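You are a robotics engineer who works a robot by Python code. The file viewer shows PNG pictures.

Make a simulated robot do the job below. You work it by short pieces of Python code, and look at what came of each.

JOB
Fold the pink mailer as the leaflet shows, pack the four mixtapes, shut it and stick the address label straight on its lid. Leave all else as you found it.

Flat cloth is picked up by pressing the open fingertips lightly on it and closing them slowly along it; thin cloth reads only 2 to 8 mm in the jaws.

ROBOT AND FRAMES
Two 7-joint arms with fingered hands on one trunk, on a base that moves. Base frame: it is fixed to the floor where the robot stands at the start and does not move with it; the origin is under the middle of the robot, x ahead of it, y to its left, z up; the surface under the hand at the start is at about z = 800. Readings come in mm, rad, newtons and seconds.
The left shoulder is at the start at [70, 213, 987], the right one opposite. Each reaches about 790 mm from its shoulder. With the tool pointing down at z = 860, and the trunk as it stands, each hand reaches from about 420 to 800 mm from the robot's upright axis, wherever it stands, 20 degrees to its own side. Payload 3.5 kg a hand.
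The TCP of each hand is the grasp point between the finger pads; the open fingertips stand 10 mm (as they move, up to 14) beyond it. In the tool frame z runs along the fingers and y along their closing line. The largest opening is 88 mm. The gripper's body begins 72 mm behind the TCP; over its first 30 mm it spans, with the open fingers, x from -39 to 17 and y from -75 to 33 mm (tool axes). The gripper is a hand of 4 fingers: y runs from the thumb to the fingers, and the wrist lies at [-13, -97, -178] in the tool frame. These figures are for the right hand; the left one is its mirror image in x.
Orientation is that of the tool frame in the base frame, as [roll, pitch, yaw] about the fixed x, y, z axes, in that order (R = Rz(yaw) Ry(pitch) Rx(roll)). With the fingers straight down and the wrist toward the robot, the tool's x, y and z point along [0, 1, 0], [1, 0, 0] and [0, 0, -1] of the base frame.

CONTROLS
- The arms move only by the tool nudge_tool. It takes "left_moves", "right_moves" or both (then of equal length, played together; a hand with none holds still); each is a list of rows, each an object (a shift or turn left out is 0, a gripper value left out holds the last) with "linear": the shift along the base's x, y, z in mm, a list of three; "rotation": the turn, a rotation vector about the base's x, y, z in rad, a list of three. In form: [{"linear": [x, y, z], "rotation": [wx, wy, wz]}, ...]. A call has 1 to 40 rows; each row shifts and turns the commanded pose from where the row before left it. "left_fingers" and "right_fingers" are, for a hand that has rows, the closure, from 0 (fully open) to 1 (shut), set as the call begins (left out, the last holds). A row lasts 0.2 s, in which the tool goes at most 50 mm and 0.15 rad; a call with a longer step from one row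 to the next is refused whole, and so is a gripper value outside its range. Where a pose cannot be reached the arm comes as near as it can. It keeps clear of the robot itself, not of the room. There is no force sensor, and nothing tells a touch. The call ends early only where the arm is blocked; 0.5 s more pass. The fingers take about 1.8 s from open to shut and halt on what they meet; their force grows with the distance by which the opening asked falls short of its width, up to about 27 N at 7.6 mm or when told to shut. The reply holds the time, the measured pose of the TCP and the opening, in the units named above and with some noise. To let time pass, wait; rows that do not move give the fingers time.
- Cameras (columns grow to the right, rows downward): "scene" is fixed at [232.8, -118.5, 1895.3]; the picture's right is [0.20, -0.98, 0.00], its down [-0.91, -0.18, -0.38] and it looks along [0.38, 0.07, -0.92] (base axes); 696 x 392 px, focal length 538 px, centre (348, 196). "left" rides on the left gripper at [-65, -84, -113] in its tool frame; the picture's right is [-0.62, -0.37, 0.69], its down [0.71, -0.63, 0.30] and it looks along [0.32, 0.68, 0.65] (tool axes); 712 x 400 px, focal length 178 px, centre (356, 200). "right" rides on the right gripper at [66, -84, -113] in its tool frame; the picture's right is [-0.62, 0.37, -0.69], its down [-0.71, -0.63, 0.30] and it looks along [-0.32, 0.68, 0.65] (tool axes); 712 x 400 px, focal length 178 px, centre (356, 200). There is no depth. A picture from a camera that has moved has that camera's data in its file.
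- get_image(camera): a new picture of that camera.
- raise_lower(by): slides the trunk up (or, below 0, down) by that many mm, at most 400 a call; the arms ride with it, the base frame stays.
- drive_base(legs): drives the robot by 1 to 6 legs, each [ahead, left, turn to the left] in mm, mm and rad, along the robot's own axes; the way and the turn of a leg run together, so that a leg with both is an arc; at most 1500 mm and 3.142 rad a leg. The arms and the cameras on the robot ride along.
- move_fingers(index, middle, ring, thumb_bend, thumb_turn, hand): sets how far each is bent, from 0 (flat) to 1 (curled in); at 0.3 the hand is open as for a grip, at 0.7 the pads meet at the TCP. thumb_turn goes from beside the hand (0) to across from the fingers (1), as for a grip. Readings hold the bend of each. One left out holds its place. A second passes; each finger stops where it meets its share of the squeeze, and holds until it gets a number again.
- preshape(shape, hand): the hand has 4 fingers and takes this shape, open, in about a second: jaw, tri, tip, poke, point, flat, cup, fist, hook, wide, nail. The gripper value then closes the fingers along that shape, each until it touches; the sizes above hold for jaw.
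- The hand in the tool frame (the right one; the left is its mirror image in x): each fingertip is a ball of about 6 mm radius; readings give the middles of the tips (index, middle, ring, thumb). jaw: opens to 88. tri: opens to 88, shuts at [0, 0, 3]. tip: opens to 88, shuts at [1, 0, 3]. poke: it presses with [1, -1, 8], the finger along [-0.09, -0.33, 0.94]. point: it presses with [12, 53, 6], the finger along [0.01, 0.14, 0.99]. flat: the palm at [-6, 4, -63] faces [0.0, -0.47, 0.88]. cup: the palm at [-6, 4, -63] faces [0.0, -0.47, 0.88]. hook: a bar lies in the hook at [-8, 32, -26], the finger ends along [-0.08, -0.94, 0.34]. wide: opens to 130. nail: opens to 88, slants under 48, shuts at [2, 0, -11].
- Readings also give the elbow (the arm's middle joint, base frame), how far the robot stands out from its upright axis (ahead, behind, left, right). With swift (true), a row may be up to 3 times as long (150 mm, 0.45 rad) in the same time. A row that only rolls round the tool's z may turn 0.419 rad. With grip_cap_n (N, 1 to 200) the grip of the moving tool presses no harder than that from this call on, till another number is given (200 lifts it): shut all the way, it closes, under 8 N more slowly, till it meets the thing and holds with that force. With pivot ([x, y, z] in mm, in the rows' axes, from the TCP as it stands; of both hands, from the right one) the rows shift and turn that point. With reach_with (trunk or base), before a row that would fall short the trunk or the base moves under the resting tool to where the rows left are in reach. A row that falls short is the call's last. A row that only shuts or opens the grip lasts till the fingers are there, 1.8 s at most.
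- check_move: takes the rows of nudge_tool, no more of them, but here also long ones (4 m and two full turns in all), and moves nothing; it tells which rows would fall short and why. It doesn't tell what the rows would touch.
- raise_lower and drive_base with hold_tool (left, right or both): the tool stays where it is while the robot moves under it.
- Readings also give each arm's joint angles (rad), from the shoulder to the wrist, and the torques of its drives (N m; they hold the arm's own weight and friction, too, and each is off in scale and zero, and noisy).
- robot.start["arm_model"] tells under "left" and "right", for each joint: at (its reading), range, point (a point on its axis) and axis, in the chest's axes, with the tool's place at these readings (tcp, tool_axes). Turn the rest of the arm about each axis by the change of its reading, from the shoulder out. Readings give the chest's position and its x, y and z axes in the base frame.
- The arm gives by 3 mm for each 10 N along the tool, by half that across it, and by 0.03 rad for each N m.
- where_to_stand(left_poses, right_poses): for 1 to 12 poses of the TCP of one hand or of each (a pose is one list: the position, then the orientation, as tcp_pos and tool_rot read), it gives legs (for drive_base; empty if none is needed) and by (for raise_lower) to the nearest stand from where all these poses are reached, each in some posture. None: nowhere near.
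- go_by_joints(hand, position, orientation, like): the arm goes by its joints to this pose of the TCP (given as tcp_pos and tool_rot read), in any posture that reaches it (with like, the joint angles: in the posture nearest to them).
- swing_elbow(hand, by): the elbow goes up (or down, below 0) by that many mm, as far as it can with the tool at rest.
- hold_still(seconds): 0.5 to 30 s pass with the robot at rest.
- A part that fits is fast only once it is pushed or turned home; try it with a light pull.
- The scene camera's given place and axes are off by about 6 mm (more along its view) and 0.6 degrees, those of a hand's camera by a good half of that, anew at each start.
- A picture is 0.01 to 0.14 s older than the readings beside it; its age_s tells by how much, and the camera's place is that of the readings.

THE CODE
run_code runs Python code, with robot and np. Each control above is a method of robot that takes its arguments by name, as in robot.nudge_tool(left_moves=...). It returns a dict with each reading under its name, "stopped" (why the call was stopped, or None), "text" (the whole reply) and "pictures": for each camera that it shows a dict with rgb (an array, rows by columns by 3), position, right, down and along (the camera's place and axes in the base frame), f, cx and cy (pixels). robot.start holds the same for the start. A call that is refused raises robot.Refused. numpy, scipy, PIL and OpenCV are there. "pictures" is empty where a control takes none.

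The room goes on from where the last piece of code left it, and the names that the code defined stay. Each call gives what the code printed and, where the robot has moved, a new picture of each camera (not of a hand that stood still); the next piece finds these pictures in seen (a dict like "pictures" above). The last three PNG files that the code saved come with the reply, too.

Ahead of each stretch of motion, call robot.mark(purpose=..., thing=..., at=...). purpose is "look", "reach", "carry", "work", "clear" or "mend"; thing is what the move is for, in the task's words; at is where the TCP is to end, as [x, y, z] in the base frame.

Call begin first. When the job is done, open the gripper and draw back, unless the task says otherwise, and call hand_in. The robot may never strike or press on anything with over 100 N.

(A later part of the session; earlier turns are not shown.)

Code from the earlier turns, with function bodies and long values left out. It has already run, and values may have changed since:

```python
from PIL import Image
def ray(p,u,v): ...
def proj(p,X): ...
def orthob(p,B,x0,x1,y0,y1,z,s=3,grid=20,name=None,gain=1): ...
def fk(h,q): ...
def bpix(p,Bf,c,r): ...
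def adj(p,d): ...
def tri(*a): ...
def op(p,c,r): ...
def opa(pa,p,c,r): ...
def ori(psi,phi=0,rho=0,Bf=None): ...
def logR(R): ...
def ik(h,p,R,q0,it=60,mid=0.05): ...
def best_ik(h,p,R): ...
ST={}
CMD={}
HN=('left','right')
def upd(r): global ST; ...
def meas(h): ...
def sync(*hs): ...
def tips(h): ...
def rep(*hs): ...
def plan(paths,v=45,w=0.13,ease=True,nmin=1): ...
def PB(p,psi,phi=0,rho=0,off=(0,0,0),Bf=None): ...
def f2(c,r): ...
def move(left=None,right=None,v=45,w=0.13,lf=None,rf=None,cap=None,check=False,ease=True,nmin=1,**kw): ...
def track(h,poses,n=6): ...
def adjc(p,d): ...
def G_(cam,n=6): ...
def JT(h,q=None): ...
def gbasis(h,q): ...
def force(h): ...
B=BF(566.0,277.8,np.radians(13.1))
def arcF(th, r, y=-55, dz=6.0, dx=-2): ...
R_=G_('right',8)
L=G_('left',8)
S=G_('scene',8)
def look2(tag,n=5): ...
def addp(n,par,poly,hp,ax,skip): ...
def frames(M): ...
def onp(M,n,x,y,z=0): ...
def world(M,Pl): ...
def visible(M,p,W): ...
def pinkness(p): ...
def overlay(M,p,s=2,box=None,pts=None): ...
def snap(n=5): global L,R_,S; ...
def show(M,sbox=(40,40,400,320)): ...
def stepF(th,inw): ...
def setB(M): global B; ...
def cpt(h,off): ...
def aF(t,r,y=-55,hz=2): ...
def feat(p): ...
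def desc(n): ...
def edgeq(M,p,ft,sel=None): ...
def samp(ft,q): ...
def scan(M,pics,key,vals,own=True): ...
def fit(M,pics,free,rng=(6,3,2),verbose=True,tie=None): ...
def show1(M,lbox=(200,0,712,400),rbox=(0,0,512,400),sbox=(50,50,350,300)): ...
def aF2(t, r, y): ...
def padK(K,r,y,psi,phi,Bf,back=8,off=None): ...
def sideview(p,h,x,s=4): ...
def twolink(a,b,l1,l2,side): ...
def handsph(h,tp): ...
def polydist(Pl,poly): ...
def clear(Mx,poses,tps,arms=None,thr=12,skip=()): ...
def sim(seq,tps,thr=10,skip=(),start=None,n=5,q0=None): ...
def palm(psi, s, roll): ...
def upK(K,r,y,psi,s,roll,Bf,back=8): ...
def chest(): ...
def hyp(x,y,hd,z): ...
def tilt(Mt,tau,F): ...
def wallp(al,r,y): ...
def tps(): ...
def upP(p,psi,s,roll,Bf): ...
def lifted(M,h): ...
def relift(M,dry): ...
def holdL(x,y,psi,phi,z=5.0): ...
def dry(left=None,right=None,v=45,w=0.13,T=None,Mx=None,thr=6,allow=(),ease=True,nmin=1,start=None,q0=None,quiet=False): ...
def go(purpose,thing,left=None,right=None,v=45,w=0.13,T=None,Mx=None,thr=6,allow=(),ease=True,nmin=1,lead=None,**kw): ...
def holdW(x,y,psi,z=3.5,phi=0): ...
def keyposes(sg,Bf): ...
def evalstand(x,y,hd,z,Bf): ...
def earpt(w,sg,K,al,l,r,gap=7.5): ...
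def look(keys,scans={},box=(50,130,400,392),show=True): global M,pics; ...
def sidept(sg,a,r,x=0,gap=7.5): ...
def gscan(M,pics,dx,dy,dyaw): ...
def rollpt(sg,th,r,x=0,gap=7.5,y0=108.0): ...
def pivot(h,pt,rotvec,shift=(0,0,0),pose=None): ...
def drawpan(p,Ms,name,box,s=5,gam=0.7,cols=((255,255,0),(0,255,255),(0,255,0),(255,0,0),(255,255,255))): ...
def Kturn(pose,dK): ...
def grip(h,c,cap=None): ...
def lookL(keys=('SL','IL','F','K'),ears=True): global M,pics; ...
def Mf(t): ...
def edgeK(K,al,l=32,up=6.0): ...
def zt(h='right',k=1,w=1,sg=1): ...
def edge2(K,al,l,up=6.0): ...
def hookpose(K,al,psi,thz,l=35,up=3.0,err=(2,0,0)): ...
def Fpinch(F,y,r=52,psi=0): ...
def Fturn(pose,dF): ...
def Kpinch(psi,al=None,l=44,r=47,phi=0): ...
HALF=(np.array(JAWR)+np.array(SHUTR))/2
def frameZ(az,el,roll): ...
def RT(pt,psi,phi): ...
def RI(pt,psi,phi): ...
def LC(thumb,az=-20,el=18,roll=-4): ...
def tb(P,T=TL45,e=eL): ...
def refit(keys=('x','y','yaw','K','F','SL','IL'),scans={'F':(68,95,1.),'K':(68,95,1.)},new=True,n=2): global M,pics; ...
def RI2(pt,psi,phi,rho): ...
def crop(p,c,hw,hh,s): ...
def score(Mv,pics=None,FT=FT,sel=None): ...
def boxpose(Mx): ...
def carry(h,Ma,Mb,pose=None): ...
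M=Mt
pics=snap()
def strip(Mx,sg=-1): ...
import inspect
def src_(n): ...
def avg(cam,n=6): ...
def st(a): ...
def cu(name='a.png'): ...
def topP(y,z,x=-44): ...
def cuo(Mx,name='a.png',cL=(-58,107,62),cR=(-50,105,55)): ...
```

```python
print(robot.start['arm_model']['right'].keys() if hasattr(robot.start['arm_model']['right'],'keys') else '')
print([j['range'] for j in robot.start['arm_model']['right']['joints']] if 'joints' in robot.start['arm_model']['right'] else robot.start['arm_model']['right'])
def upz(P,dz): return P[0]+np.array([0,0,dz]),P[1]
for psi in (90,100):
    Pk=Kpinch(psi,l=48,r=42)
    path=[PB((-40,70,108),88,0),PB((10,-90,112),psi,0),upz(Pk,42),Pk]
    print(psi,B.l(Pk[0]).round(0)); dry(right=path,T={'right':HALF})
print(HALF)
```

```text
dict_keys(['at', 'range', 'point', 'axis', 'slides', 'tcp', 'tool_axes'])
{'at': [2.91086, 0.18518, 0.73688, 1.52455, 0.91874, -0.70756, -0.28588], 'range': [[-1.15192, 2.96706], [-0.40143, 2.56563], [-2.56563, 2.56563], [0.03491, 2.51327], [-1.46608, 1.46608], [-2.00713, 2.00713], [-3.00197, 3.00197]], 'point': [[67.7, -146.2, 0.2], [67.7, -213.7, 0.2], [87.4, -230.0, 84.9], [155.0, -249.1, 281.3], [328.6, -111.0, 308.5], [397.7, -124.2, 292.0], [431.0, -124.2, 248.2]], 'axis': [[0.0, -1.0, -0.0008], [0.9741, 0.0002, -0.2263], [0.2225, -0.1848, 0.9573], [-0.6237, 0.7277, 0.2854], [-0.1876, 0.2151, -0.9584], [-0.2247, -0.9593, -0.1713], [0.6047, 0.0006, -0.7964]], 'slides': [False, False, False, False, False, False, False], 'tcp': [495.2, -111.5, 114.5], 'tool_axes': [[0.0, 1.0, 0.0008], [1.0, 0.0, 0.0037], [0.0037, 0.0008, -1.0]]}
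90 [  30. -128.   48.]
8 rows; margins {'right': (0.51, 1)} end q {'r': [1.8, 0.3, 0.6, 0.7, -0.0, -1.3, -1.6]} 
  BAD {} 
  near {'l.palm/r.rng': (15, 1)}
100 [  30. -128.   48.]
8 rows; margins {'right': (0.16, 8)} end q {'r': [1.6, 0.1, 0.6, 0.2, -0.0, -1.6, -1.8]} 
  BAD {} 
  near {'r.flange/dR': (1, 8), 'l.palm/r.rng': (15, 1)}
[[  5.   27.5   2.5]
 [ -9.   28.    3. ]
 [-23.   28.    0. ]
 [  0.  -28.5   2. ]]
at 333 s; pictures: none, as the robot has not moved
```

```python
Pk=Kpinch(90,l=48,r=42); Pk=(Pk[0]+B.R@np.array([0,-5.,0]),Pk[1])
Lc=CMD['left']; Lu=(Lc[0]+np.array([0,0,6.])+B.R@np.array([0,2.,0]),Lc[1])
go('reach','back wall of the mailer (by its right ear)',left=[Lu,Lu,Lu],right=[PB((-42,70,108),88,0),PB((10,-90,110),90,0),upz(Pk,42)],T={'right':HALF},lf=1.0,rf=0.5,cap=8,v=40)
refit(keys=('x','y','yaw','K','F','SL','eKR','eFR'),scans={'F':(75,95,1.),'K':(75,95,1.),'eKR':(55,95,2.),'eFR':(55,95,2.)})
print(ST['left_finger_gap'],B.l(tips('left')).round(1).tolist(),B.l(tips('right')).round(1).tolist())
show1(M,sbox=(130,110,400,330))
```

```text
7 rows; margins {'left': (0.68, 3), 'right': (0.51, 1)} end q {'l': [1.7, 0.3, 0.7, 0.8, -0.2, -1.1, -1.5], 'r': [1.9, 0.3, 0.6, 0.7, 0.0, -1.4, -1.6]} 
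  BAD {} 
  near {'l.idx/IL': (-4, 2), 'l.rng/IL': (-1, 1), 'l.mid/IL': (-1, 1), 'l.thumb/SL': (3, 1), 'l.palm/r.rng': (15, 1), 'l.idx/r.rng': (24, 2)}
7 rows; every row is in reach
fit {'x': '556.8±0.1', 'y': '171.0±0.2', 'yaw': '13.4±0.0', 'K': '83.3±0.1', 'F': '83.8±0.2', 'SL': '85.5±0.3', 'eKR': '71.6±0.5', 'eFR': '80.4±0.4'} n [257, 128, 196] med 0.53
14.7 [[9.7, 97.8, 19.0], [23.3, 96.7, 18.6], [38.4, 97.0, 20.0], [18.0, 117.9, 15.9]] [[19.2, -99.6, 89.9], [32.9, -99.4, 87.6], [47.9, -100.7, 90.3], [22.5, -156.7, 88.7]]
at 336 s; pictures: scene, right, left, s.png, h.png
```

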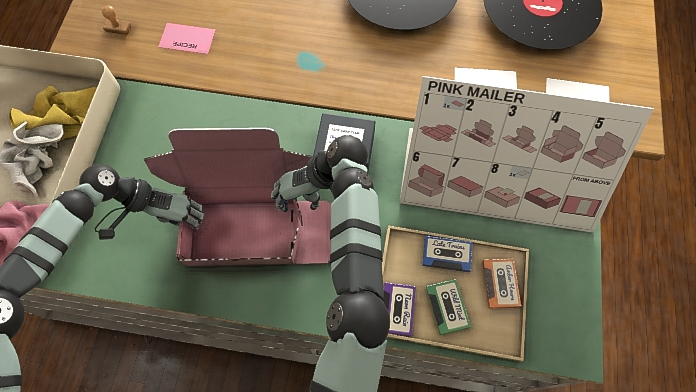

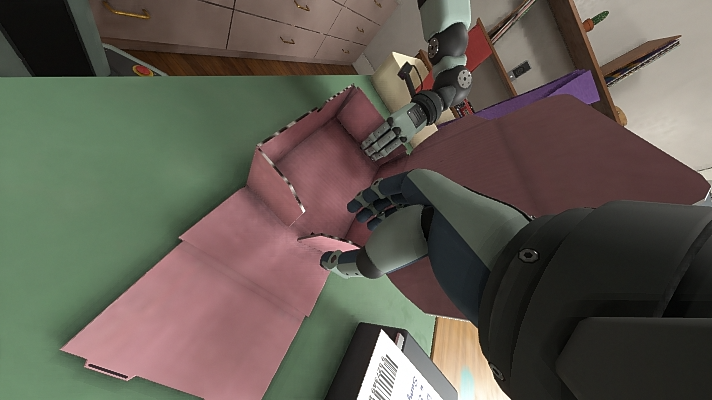

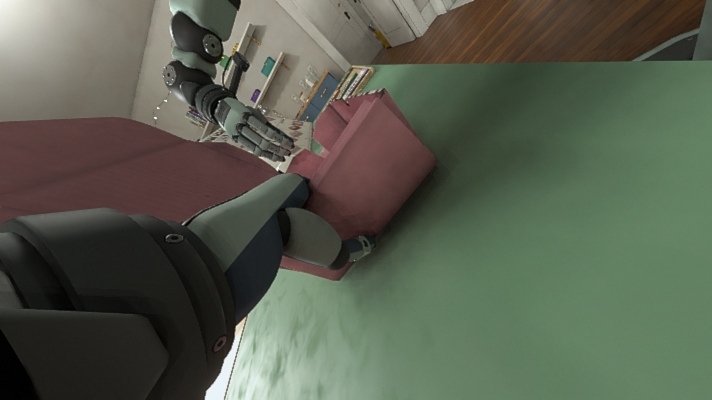

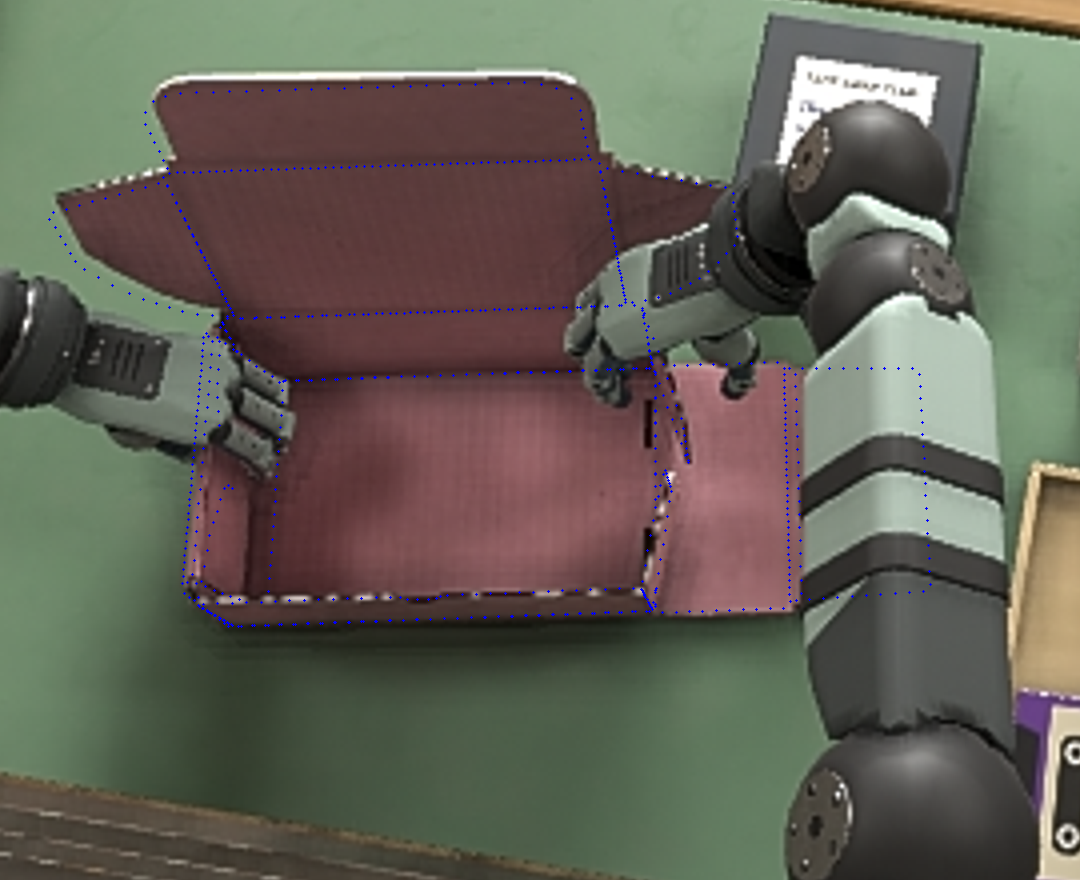

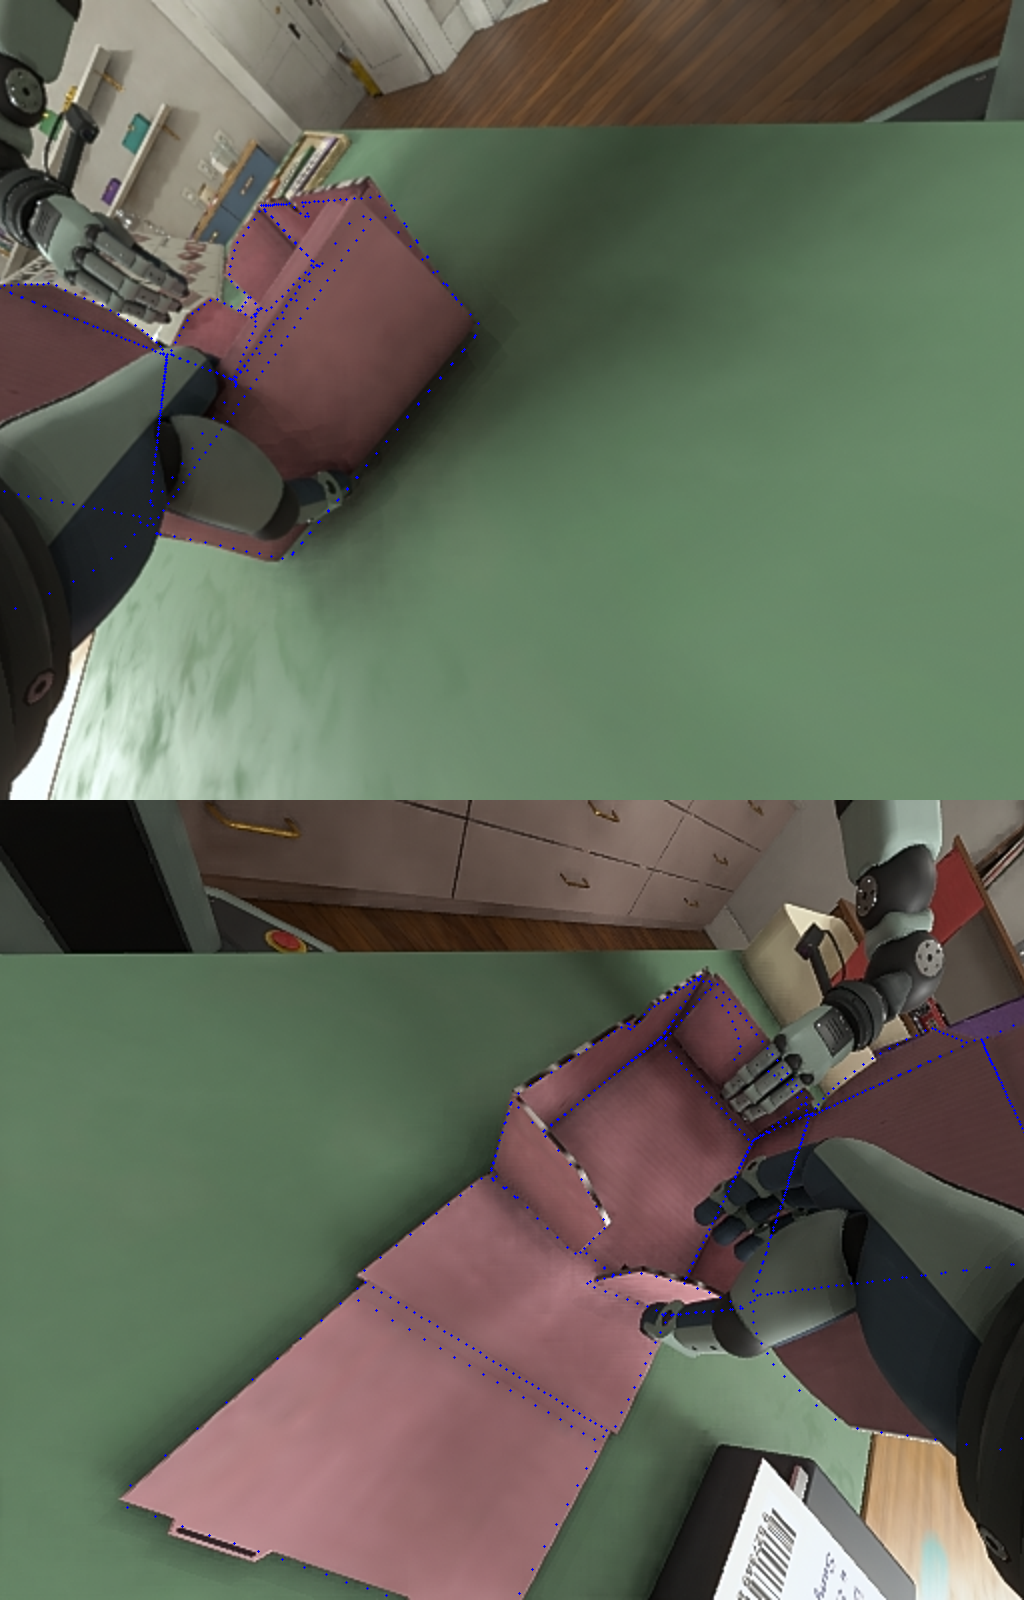

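```python
M.update(SL=89,TL=68,IL=106)
Mt_=fit(M,pics,['x','y','yaw','z','rx','ry','K','F','SL','IL'],rng=(10,6,4,3,2))
print({k:round(float(v),1) for k,v in Mt_.items()})
show1(Mt_,sbox=(130,110,400,330))
print(force('left'), B.l(CMD['left'][0]).round(1), B.l(meas('left')[0]).round(1))
```

```text
fit {'x': '555.9±0.1', 'y': '172.3±0.1', 'yaw': '13.6±0.0', 'z': '806.7±0.1', 'rx': '0.6±0.1', 'ry': '0.2±0.1', 'K': '83.1±0.1', 'F': '84.6±0.2', 'SL': '87.3±0.3', 'IL': '109.8±0.5'} n [277, 189, 262] med 0.54
{'x': 555.9, 'y': 172.3, 'yaw': 13.6, 'z': 806.7, 'rx': 0.6, 'ry': 0.2, 'F': 84.6, 'K': 83.1, 'lid': -0.0, 'tuck': 0.0, 'eFL': 96.0, 'eKL': 92.0, 'SL': 87.3, 'TL': 68.0, 'IL': 109.8, 'dL': 2.8, 'eFR': 80.4, 'eKR': 71.6, 'SR': 0.0, 'TR': 0.0, 'IR': 0.0, 'dR': 1.1}
(array([0. , 2.5, 2.6]), array([-1.79, -1.35, -0.25,  0.06, -0.21,  0.02, -0.02])) [ 15.4 111.7  22.4] [ 16.3 108.2  19. ]
at 336 s; pictures: s.png, h.png
```

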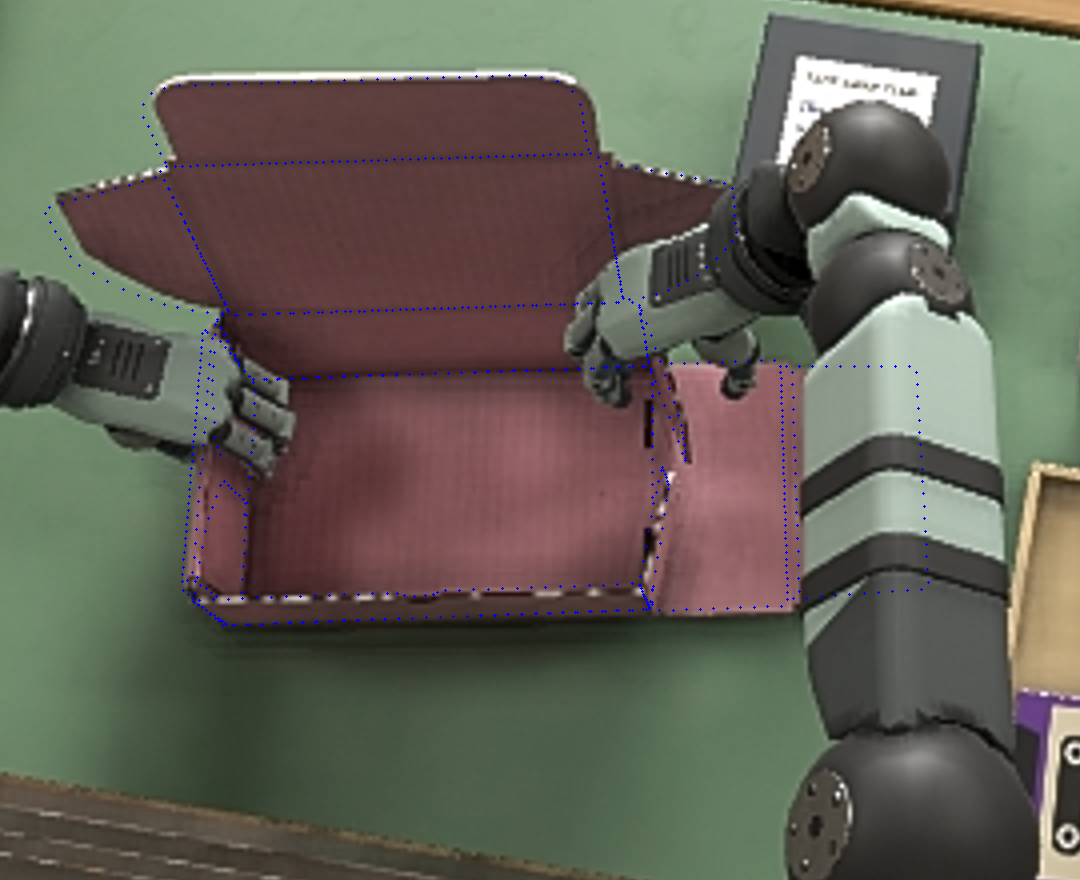

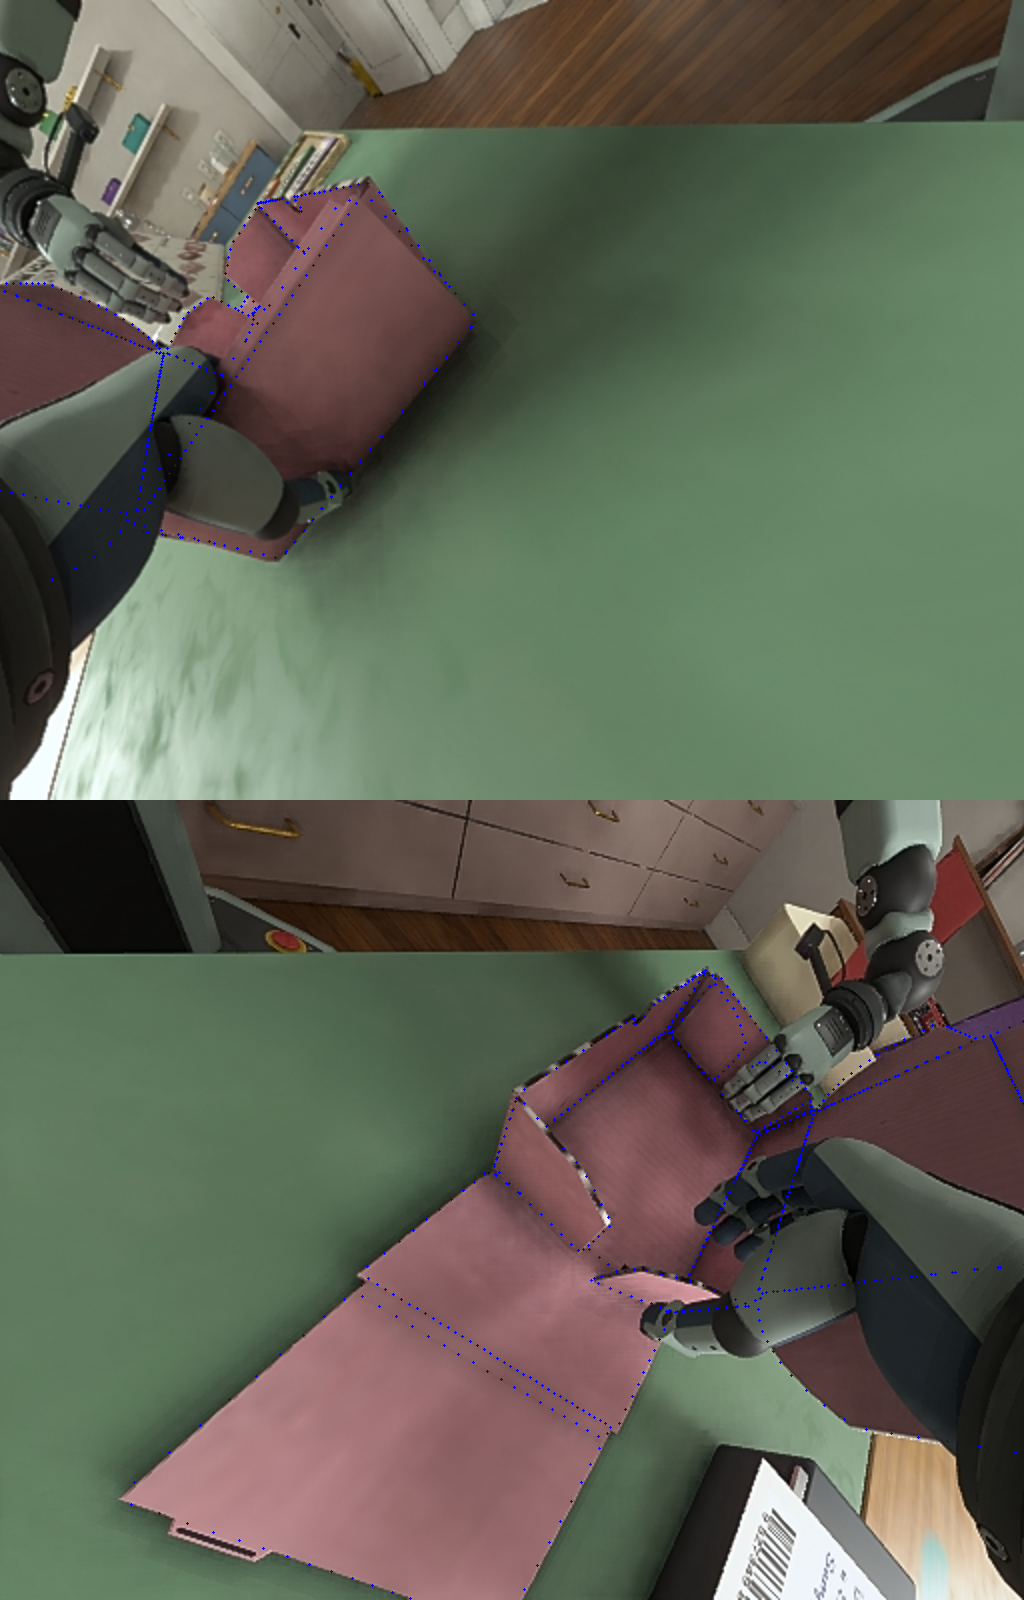

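```python
T_=frames(Mt_); wp=lambda n,p:T_[n][1]+T_[n][0]@np.array(p,float)
a=crop(R_,wp('IR',(-36,-255,0)),36,24,14); b=crop(R_,wp('base',(-50,104,10)),24,24,14)
Image.fromarray(np.hstack([st(a),st(b)])).save('a.png')
a=crop(R_,wp('eKR',(100,-150,0)),48,40,10); b=crop(R_,wp('eFR',(-100,-150,0)),40,40,10)
Image.fromarray(np.hstack([st(a),st(b)])).save('b.png')
```

```text
at 336 s; pictures: a.png, b.png
```

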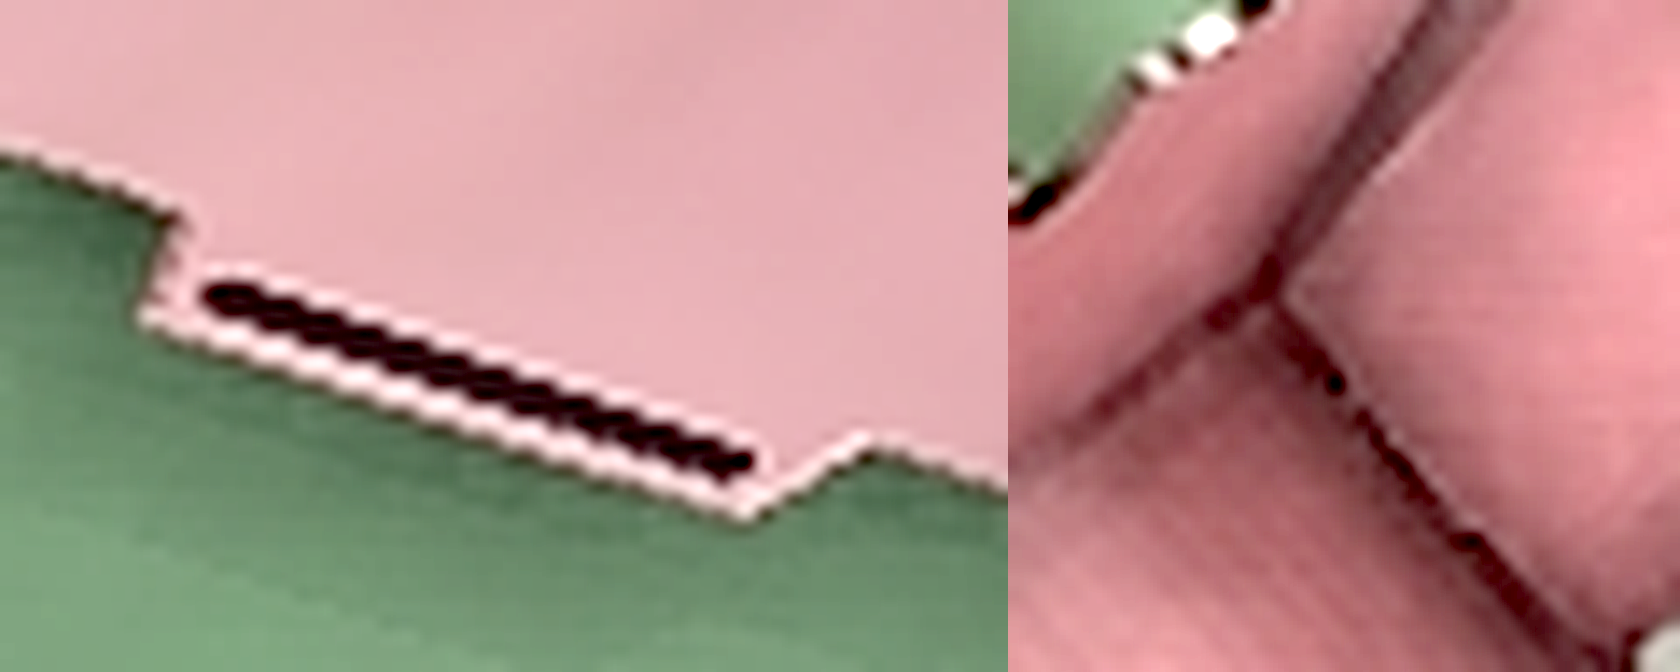

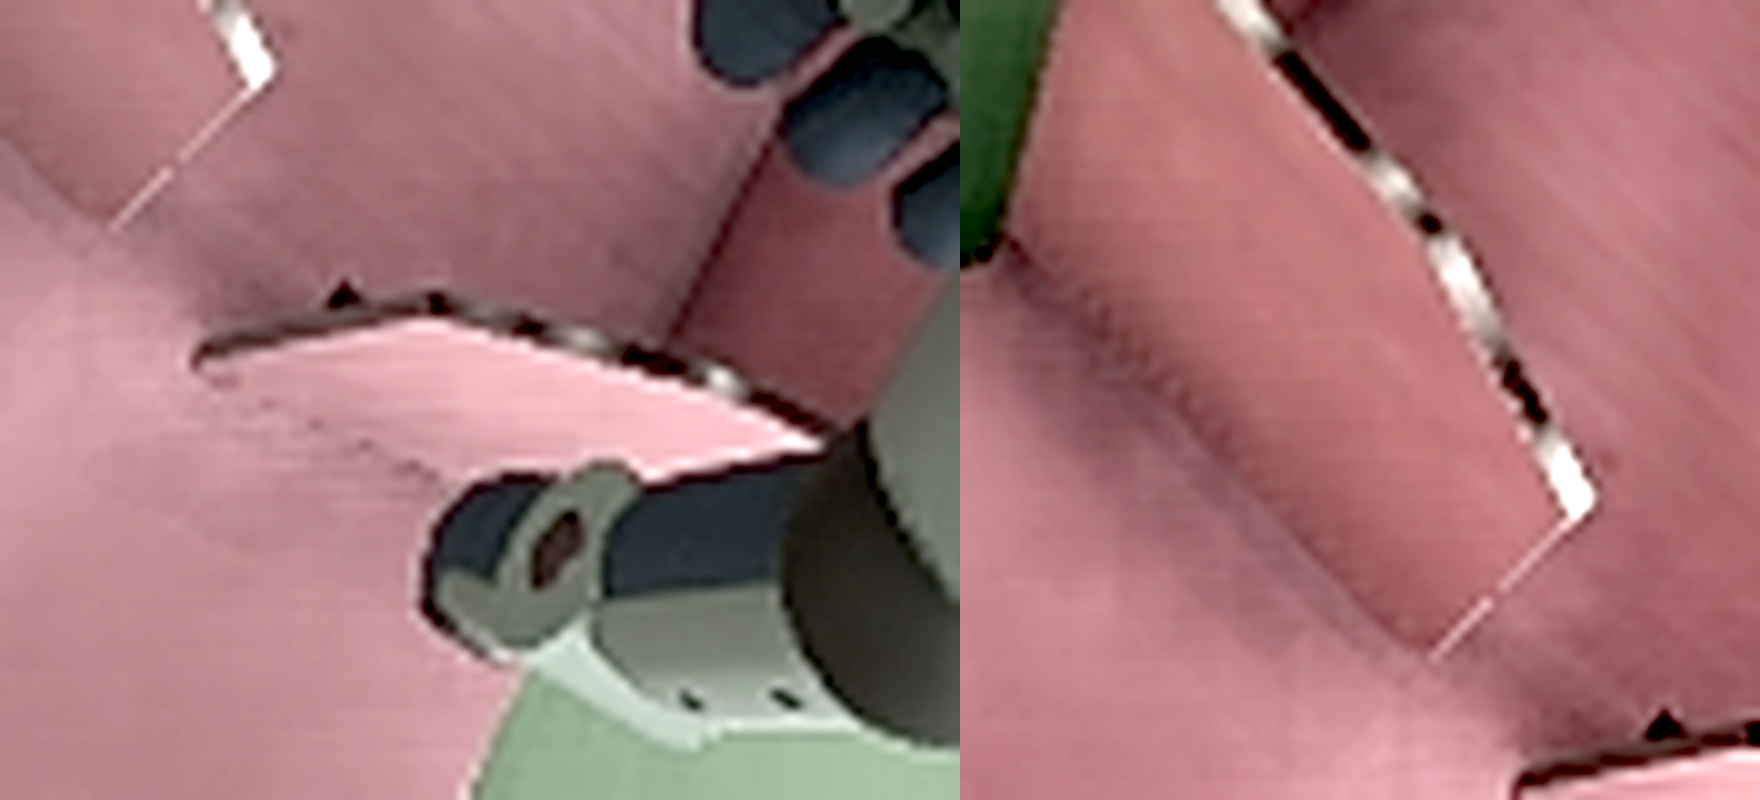

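```python
u=proj(R_,np.array([wp('IR',(-36,-255,0))]))[0]; o=np.array([int(u[0]-36),int(u[1]-24)])
def onpan(p,uv,n,T=T_,dz=0):
    d=ray(p,*uv) if False else (p['along']+(uv[0]-p['cx'])/p['f']*p['right']+(uv[1]-p['cy'])/p['f']*p['down'])
    Rn,tn=T[n]; o_=(p['position']-tn)@Rn; d_=d@Rn; s=(dz-o_[2])/d_[2]; return (o_+s*d_)[:2]
for q in [(185,215),(868,445),(135,320),(750,522),(210,297),(750,462)]:
    print(onpan(R_,o+np.array(q)/14-0.5,'IR').round(1))
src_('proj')
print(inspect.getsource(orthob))
```

```text
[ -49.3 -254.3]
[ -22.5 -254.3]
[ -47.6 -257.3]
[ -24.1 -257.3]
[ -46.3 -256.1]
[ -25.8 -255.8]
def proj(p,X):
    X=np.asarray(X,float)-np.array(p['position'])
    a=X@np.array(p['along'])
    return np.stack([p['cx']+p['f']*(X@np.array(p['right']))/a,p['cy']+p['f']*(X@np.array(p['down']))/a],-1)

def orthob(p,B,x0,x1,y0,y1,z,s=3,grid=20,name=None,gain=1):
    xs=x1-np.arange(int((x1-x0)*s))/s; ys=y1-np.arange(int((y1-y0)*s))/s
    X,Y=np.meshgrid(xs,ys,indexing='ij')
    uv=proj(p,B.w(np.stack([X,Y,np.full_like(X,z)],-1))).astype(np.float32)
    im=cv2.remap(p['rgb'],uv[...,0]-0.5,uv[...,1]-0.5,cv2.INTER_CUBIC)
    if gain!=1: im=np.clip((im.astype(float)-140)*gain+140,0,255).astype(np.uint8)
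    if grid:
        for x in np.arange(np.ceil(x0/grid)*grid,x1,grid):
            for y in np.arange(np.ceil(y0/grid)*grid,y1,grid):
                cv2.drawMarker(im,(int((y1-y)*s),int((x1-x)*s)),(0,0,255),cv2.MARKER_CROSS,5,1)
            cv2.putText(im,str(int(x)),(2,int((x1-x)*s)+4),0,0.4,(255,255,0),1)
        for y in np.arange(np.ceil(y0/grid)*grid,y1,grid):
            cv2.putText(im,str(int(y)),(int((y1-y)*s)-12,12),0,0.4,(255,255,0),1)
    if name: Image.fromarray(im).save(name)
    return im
at 336 s; pictures: none, as the robot has not moved
```

```python
M={**Mt_,'z':802,'rx':0,'ry':0}; setB(M)
Pk=Kpinch(90,l=48,r=42)
Ld=upz(CMD['left'],-5.5)
go('reach','back wall of the mailer (by its right ear)',left=[Ld,Ld],right=[upz(Pk,25),Pk],T={'right':HALF},v=25)
robot.mark(purpose='work',thing='back wall of the mailer',at=[round(float(a),1) for a in Kturn(Pk,10)[0]])
grip('right',1.0,10)
print(ST['right_finger_gap'],B.l(tips('right')).round(1).tolist())
move(right=[Kturn(Pk,5),Kturn(Pk,10)],v=8,w=0.06)
M['K']=91
refit(keys=('x','y','yaw','K','F','SL','IL'),scans={'F':(75,95,1.),'K':(78,98,1.)})
print(force('right')[0],force('left')[0],ST['left_finger_gap'],ST['right_finger_gap'])
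show1(M,sbox=(130,110,400,330))
```

```text
2 rows; margins {'left': (0.69, 2), 'right': (0.46, 2)} end q {'l': [1.7, 0.3, 0.7, 0.8, -0.2, -1.1, -1.6], 'r': [1.7, 0.2, 0.6, 0.5, -0.1, -1.4, -1.6]} 
  BAD {} 
  near {'l.idx/IL': (-5, 1), 'l.rng/IL': (-4, 1), 'l.mid/IL': (-4, 1), 'l.thumb/SL': (0, 1), 'l.idx/eKL': (1, 1), 'l.rng/eKL': (2, 1), 'l.mid/eKL': (2, 1), 'l.palm/TL': (2, 1), 'l.idx/TL': (3, 1), 'l.palm/IL': (3, 1)}
2 rows; every row is in reach
0.0 [[23.8, -120.1, 45.2], [39.3, -115.8, 43.3], [52.9, -113.5, 45.7], [29.0, -129.6, 45.2]]
fit {'x': '554.9±0.1', 'y': '169.4±0.1', 'yaw': '12.1±0.0', 'K': '83.3±0.0', 'F': '84.8±0.1', 'SL': '88.1±0.3', 'IL': '112.5±0.5'} n [268, 175, 242] med 0.48
[1.9 1.9 6.2] [-0.5  0.8  2.8] 11.0 0.0
at 340 s; pictures: scene, right, left, s.png, h.png
```

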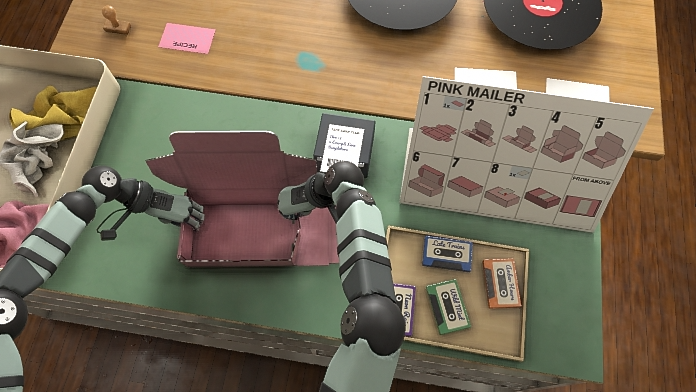

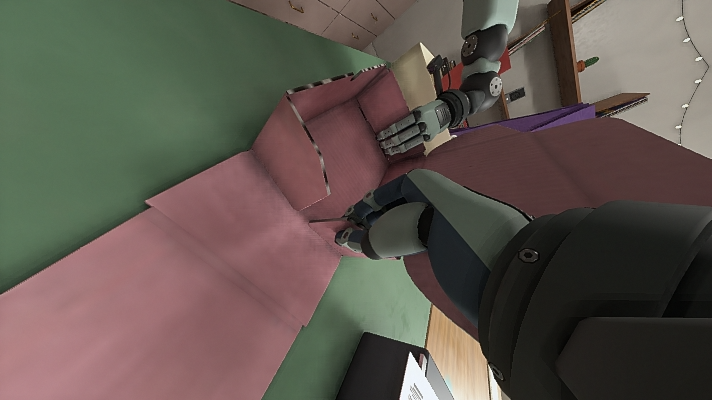

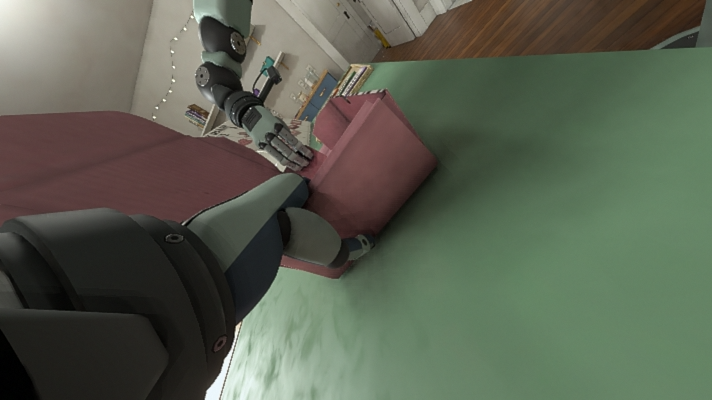

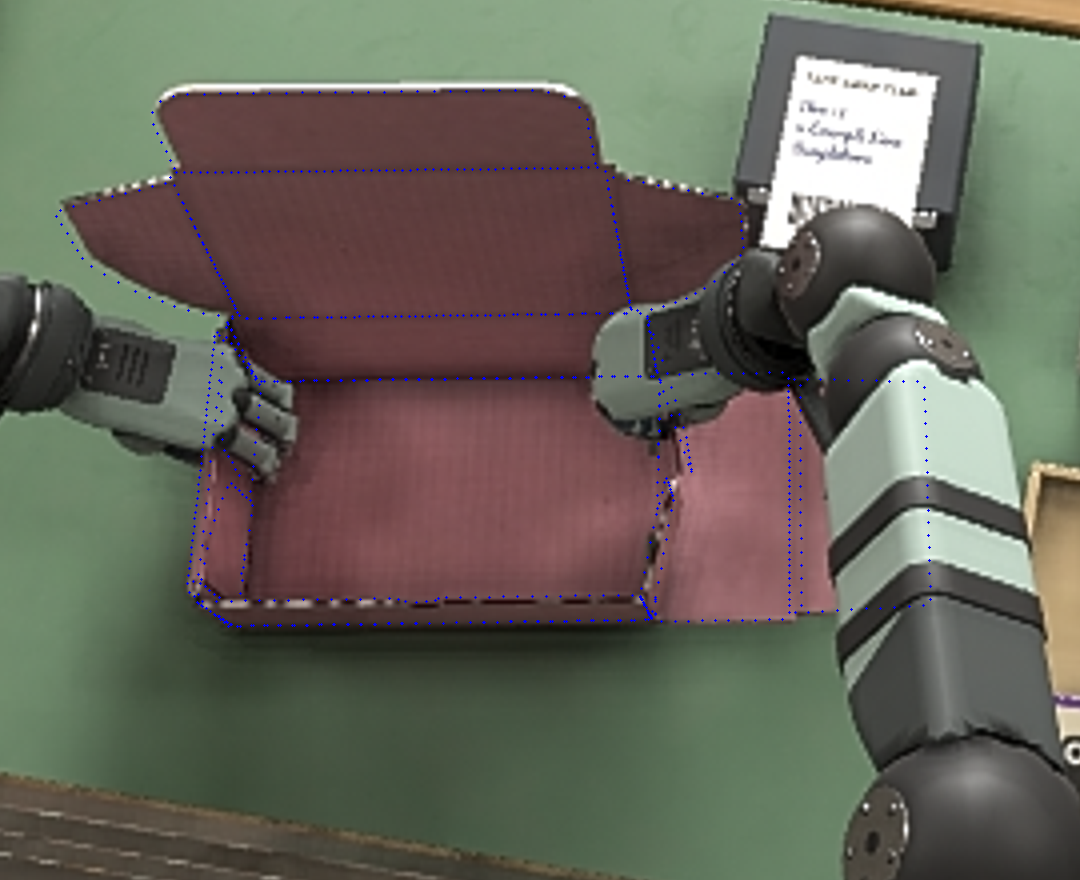

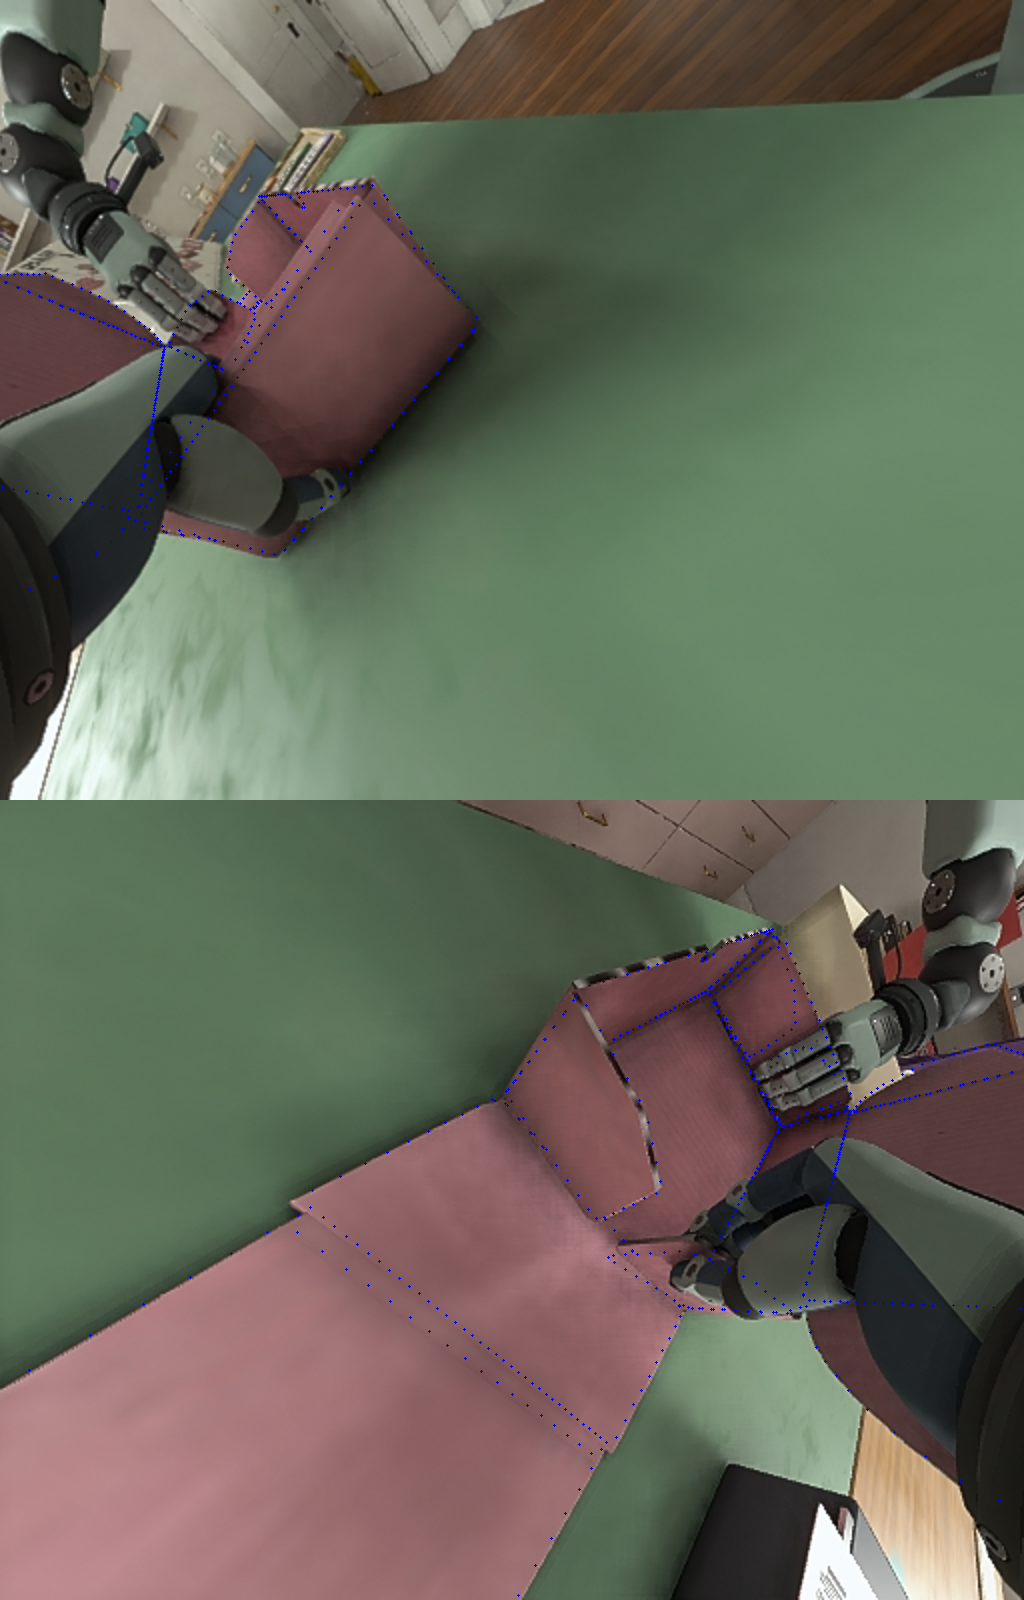

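```python
print(B.l(CMD['right'][0]).round(1),B.l(meas('right')[0]).round(1),np.degrees(logR(meas('right')[1]@CMD['right'][1].T)).round(1))
print(B.l(tips('right')).round(1).tolist(),ST['right_bend'],ST['right_joint angles'],force('right'))
print(B.l(tips('left')).round(1).tolist(),ST['left_bend'])
a=crop(R_,tips('right')[3],50,50,8); b=crop(R_,B.w((40,100,40)),40,50,8)
Image.fromarray(np.hstack([st(a),st(b)])).save('a.png')
a=crop(L,tips('right')[1],40,40,10); b=crop(S,B.w((50,100,50)),40,40,10)
Image.fromarray(np.hstack([st(a),st(b)])).save('b.png')
print(clear(M,{h:meas(h) for h in HN},tps(),thr=20))
```

```text
[  25.6 -120.8   40.5] [  27.1 -119.8   46.1] [ 0.  -0.2 -0. ]
[[21.9, -117.0, 42.9], [37.7, -112.2, 43.2], [50.1, -109.3, 49.7], [28.5, -125.1, 44.2]] [0.71, 0.69, 0.67, 0.7, 1.0] [1.95, 0.353, 0.489, 0.988, -0.145, -1.023, -1.669] (array([1.9, 1.9, 6.2]), array([-3.95,  1.14, -2.01,  1.64,  0.82, -0.4 , -0.03]))
[[10.5, 99.8, 13.4], [24.7, 99.0, 13.1], [39.2, 98.5, 14.6], [18.0, 117.6, 9.4]] [0.67, 0.69, 0.69, 0.65, 1.0]
{'r.thumb/eKR': -8, 'l.idx/IL': -3, 'l.thumb/SL': -2, 'l.mid/IL': -2, 'l.rng/IL': -1, 'l.palm/TL': 0, 'l.palm/IL': 0, 'l.idx/eKL': 1, 'r.rng/eKR': 1, 'l.thumb/eKL': 2, 'l.mid/eKL': 2, 'l.idx/TL': 2, 'r.idx/eKR': 2, 'r.mid/eKR': 2, 'l.thumb/base': 3, 'l.rng/eKL': 3, 'l.thumb/table': 3, 'l.idx/base': 5, 'l.mid/base': 5, 'l.palm/SL': 5, 'l.idx/SL': 5, 'l.mid/SL': 5, 'l.rng/TL': 5, 'l.thumb/IL': 5, 'l.rng/base': 6, 'l.palm/eKL': 6, 'l.rng/SL': 6, 'l.mid/TL': 6, 'l.mid/table': 7, 'l.idx/eFL': 8, 'l.idx/table': 8, 'l.rng/table': 9, 'l.flange/dL': 14, 'l.palm/dL': 16, 'r.rng/K': 18, 'l.thumb/eFL': 19, 'l.thumb/TL': 20}
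at 340 s; pictures: a.png, b.png
```

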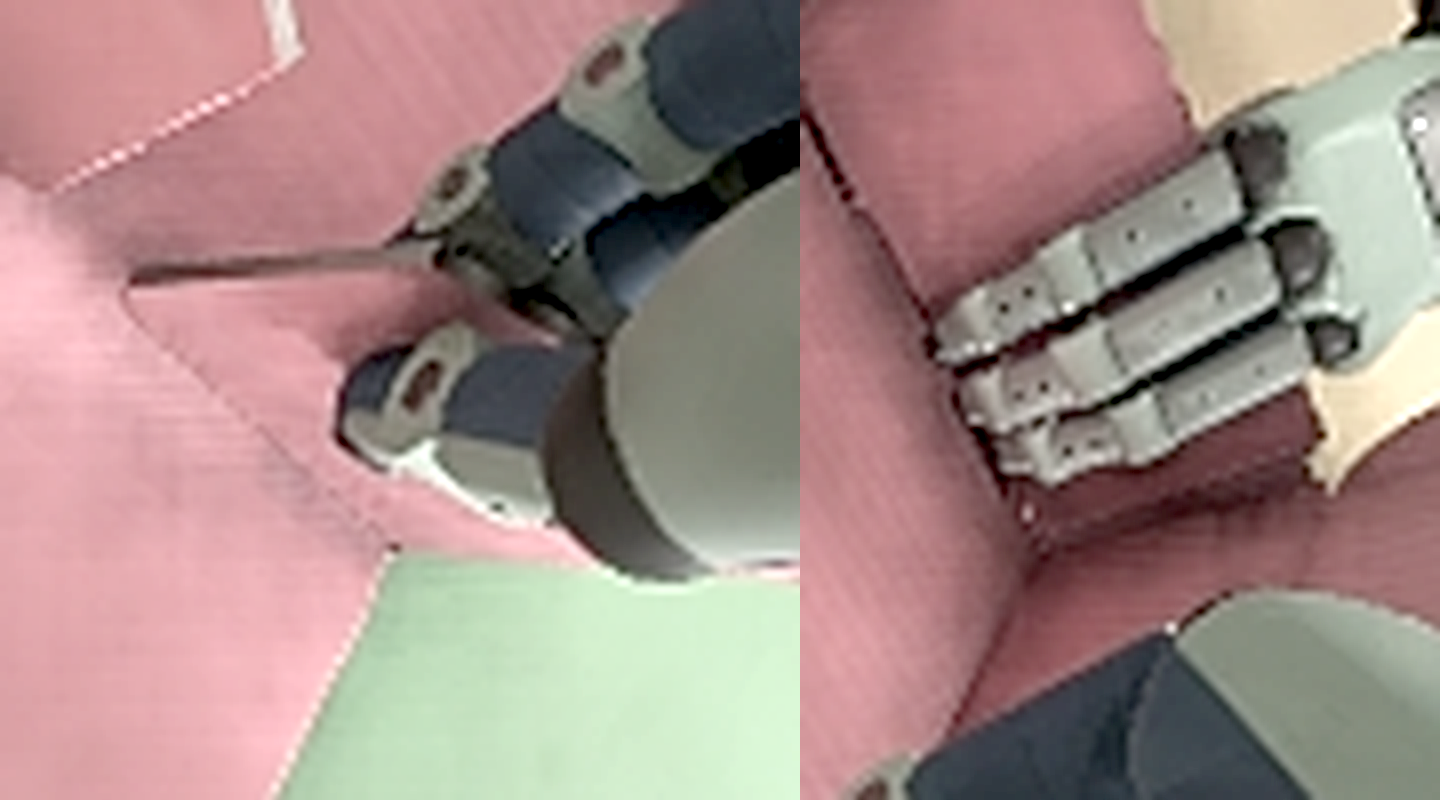

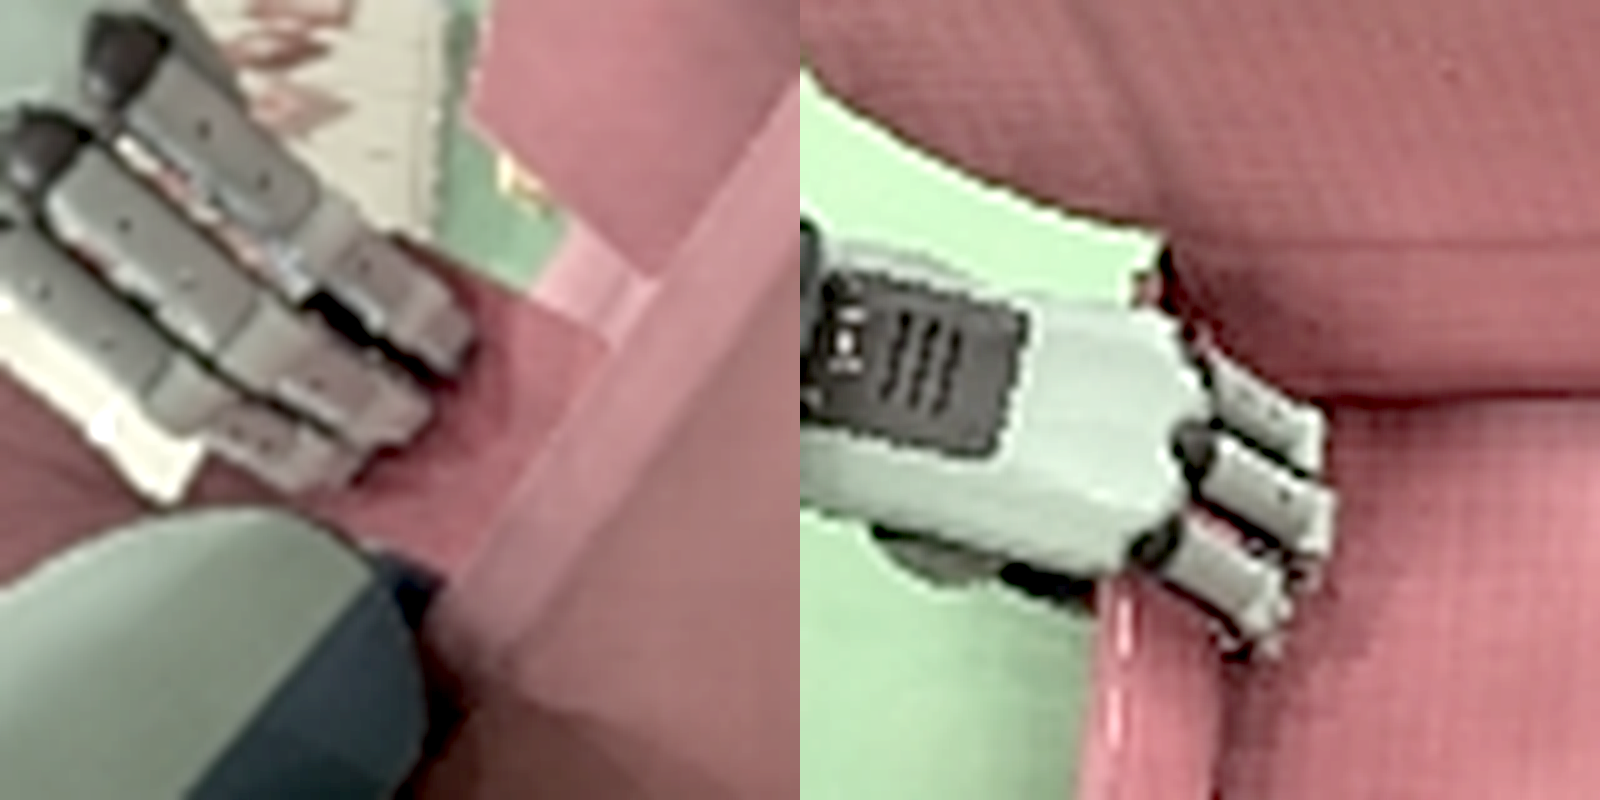

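```python
grip('left',0.82,10)
print(ST['left_finger_gap'],force('right')[0],B.l(meas('right')[0]).round(1))
refit(keys=('x','y','yaw','K','F','SL','IL'),scans={'F':(75,95,1.),'K':(78,98,1.)})
print(B.l(tips('left')).round(1).tolist())
show1(M,sbox=(130,110,400,330))
```

```text
14.5 [-2.2  2.5  3.4] [  25.  -118.8   44.6]
fit {'x': '554.3±0.1', 'y': '171.1±0.2', 'yaw': '12.0±0.0', 'K': '87.1±0.0', 'F': '85.0±0.2', 'SL': '89.3±0.3', 'IL': '109.2±0.7'} n [252, 147, 241] med 0.52
[[9.4, 94.6, 14.8], [23.5, 94.4, 14.9], [38.2, 94.1, 16.4], [17.1, 118.6, 10.1]]
at 342 s; pictures: scene, left, s.png, h.png
```

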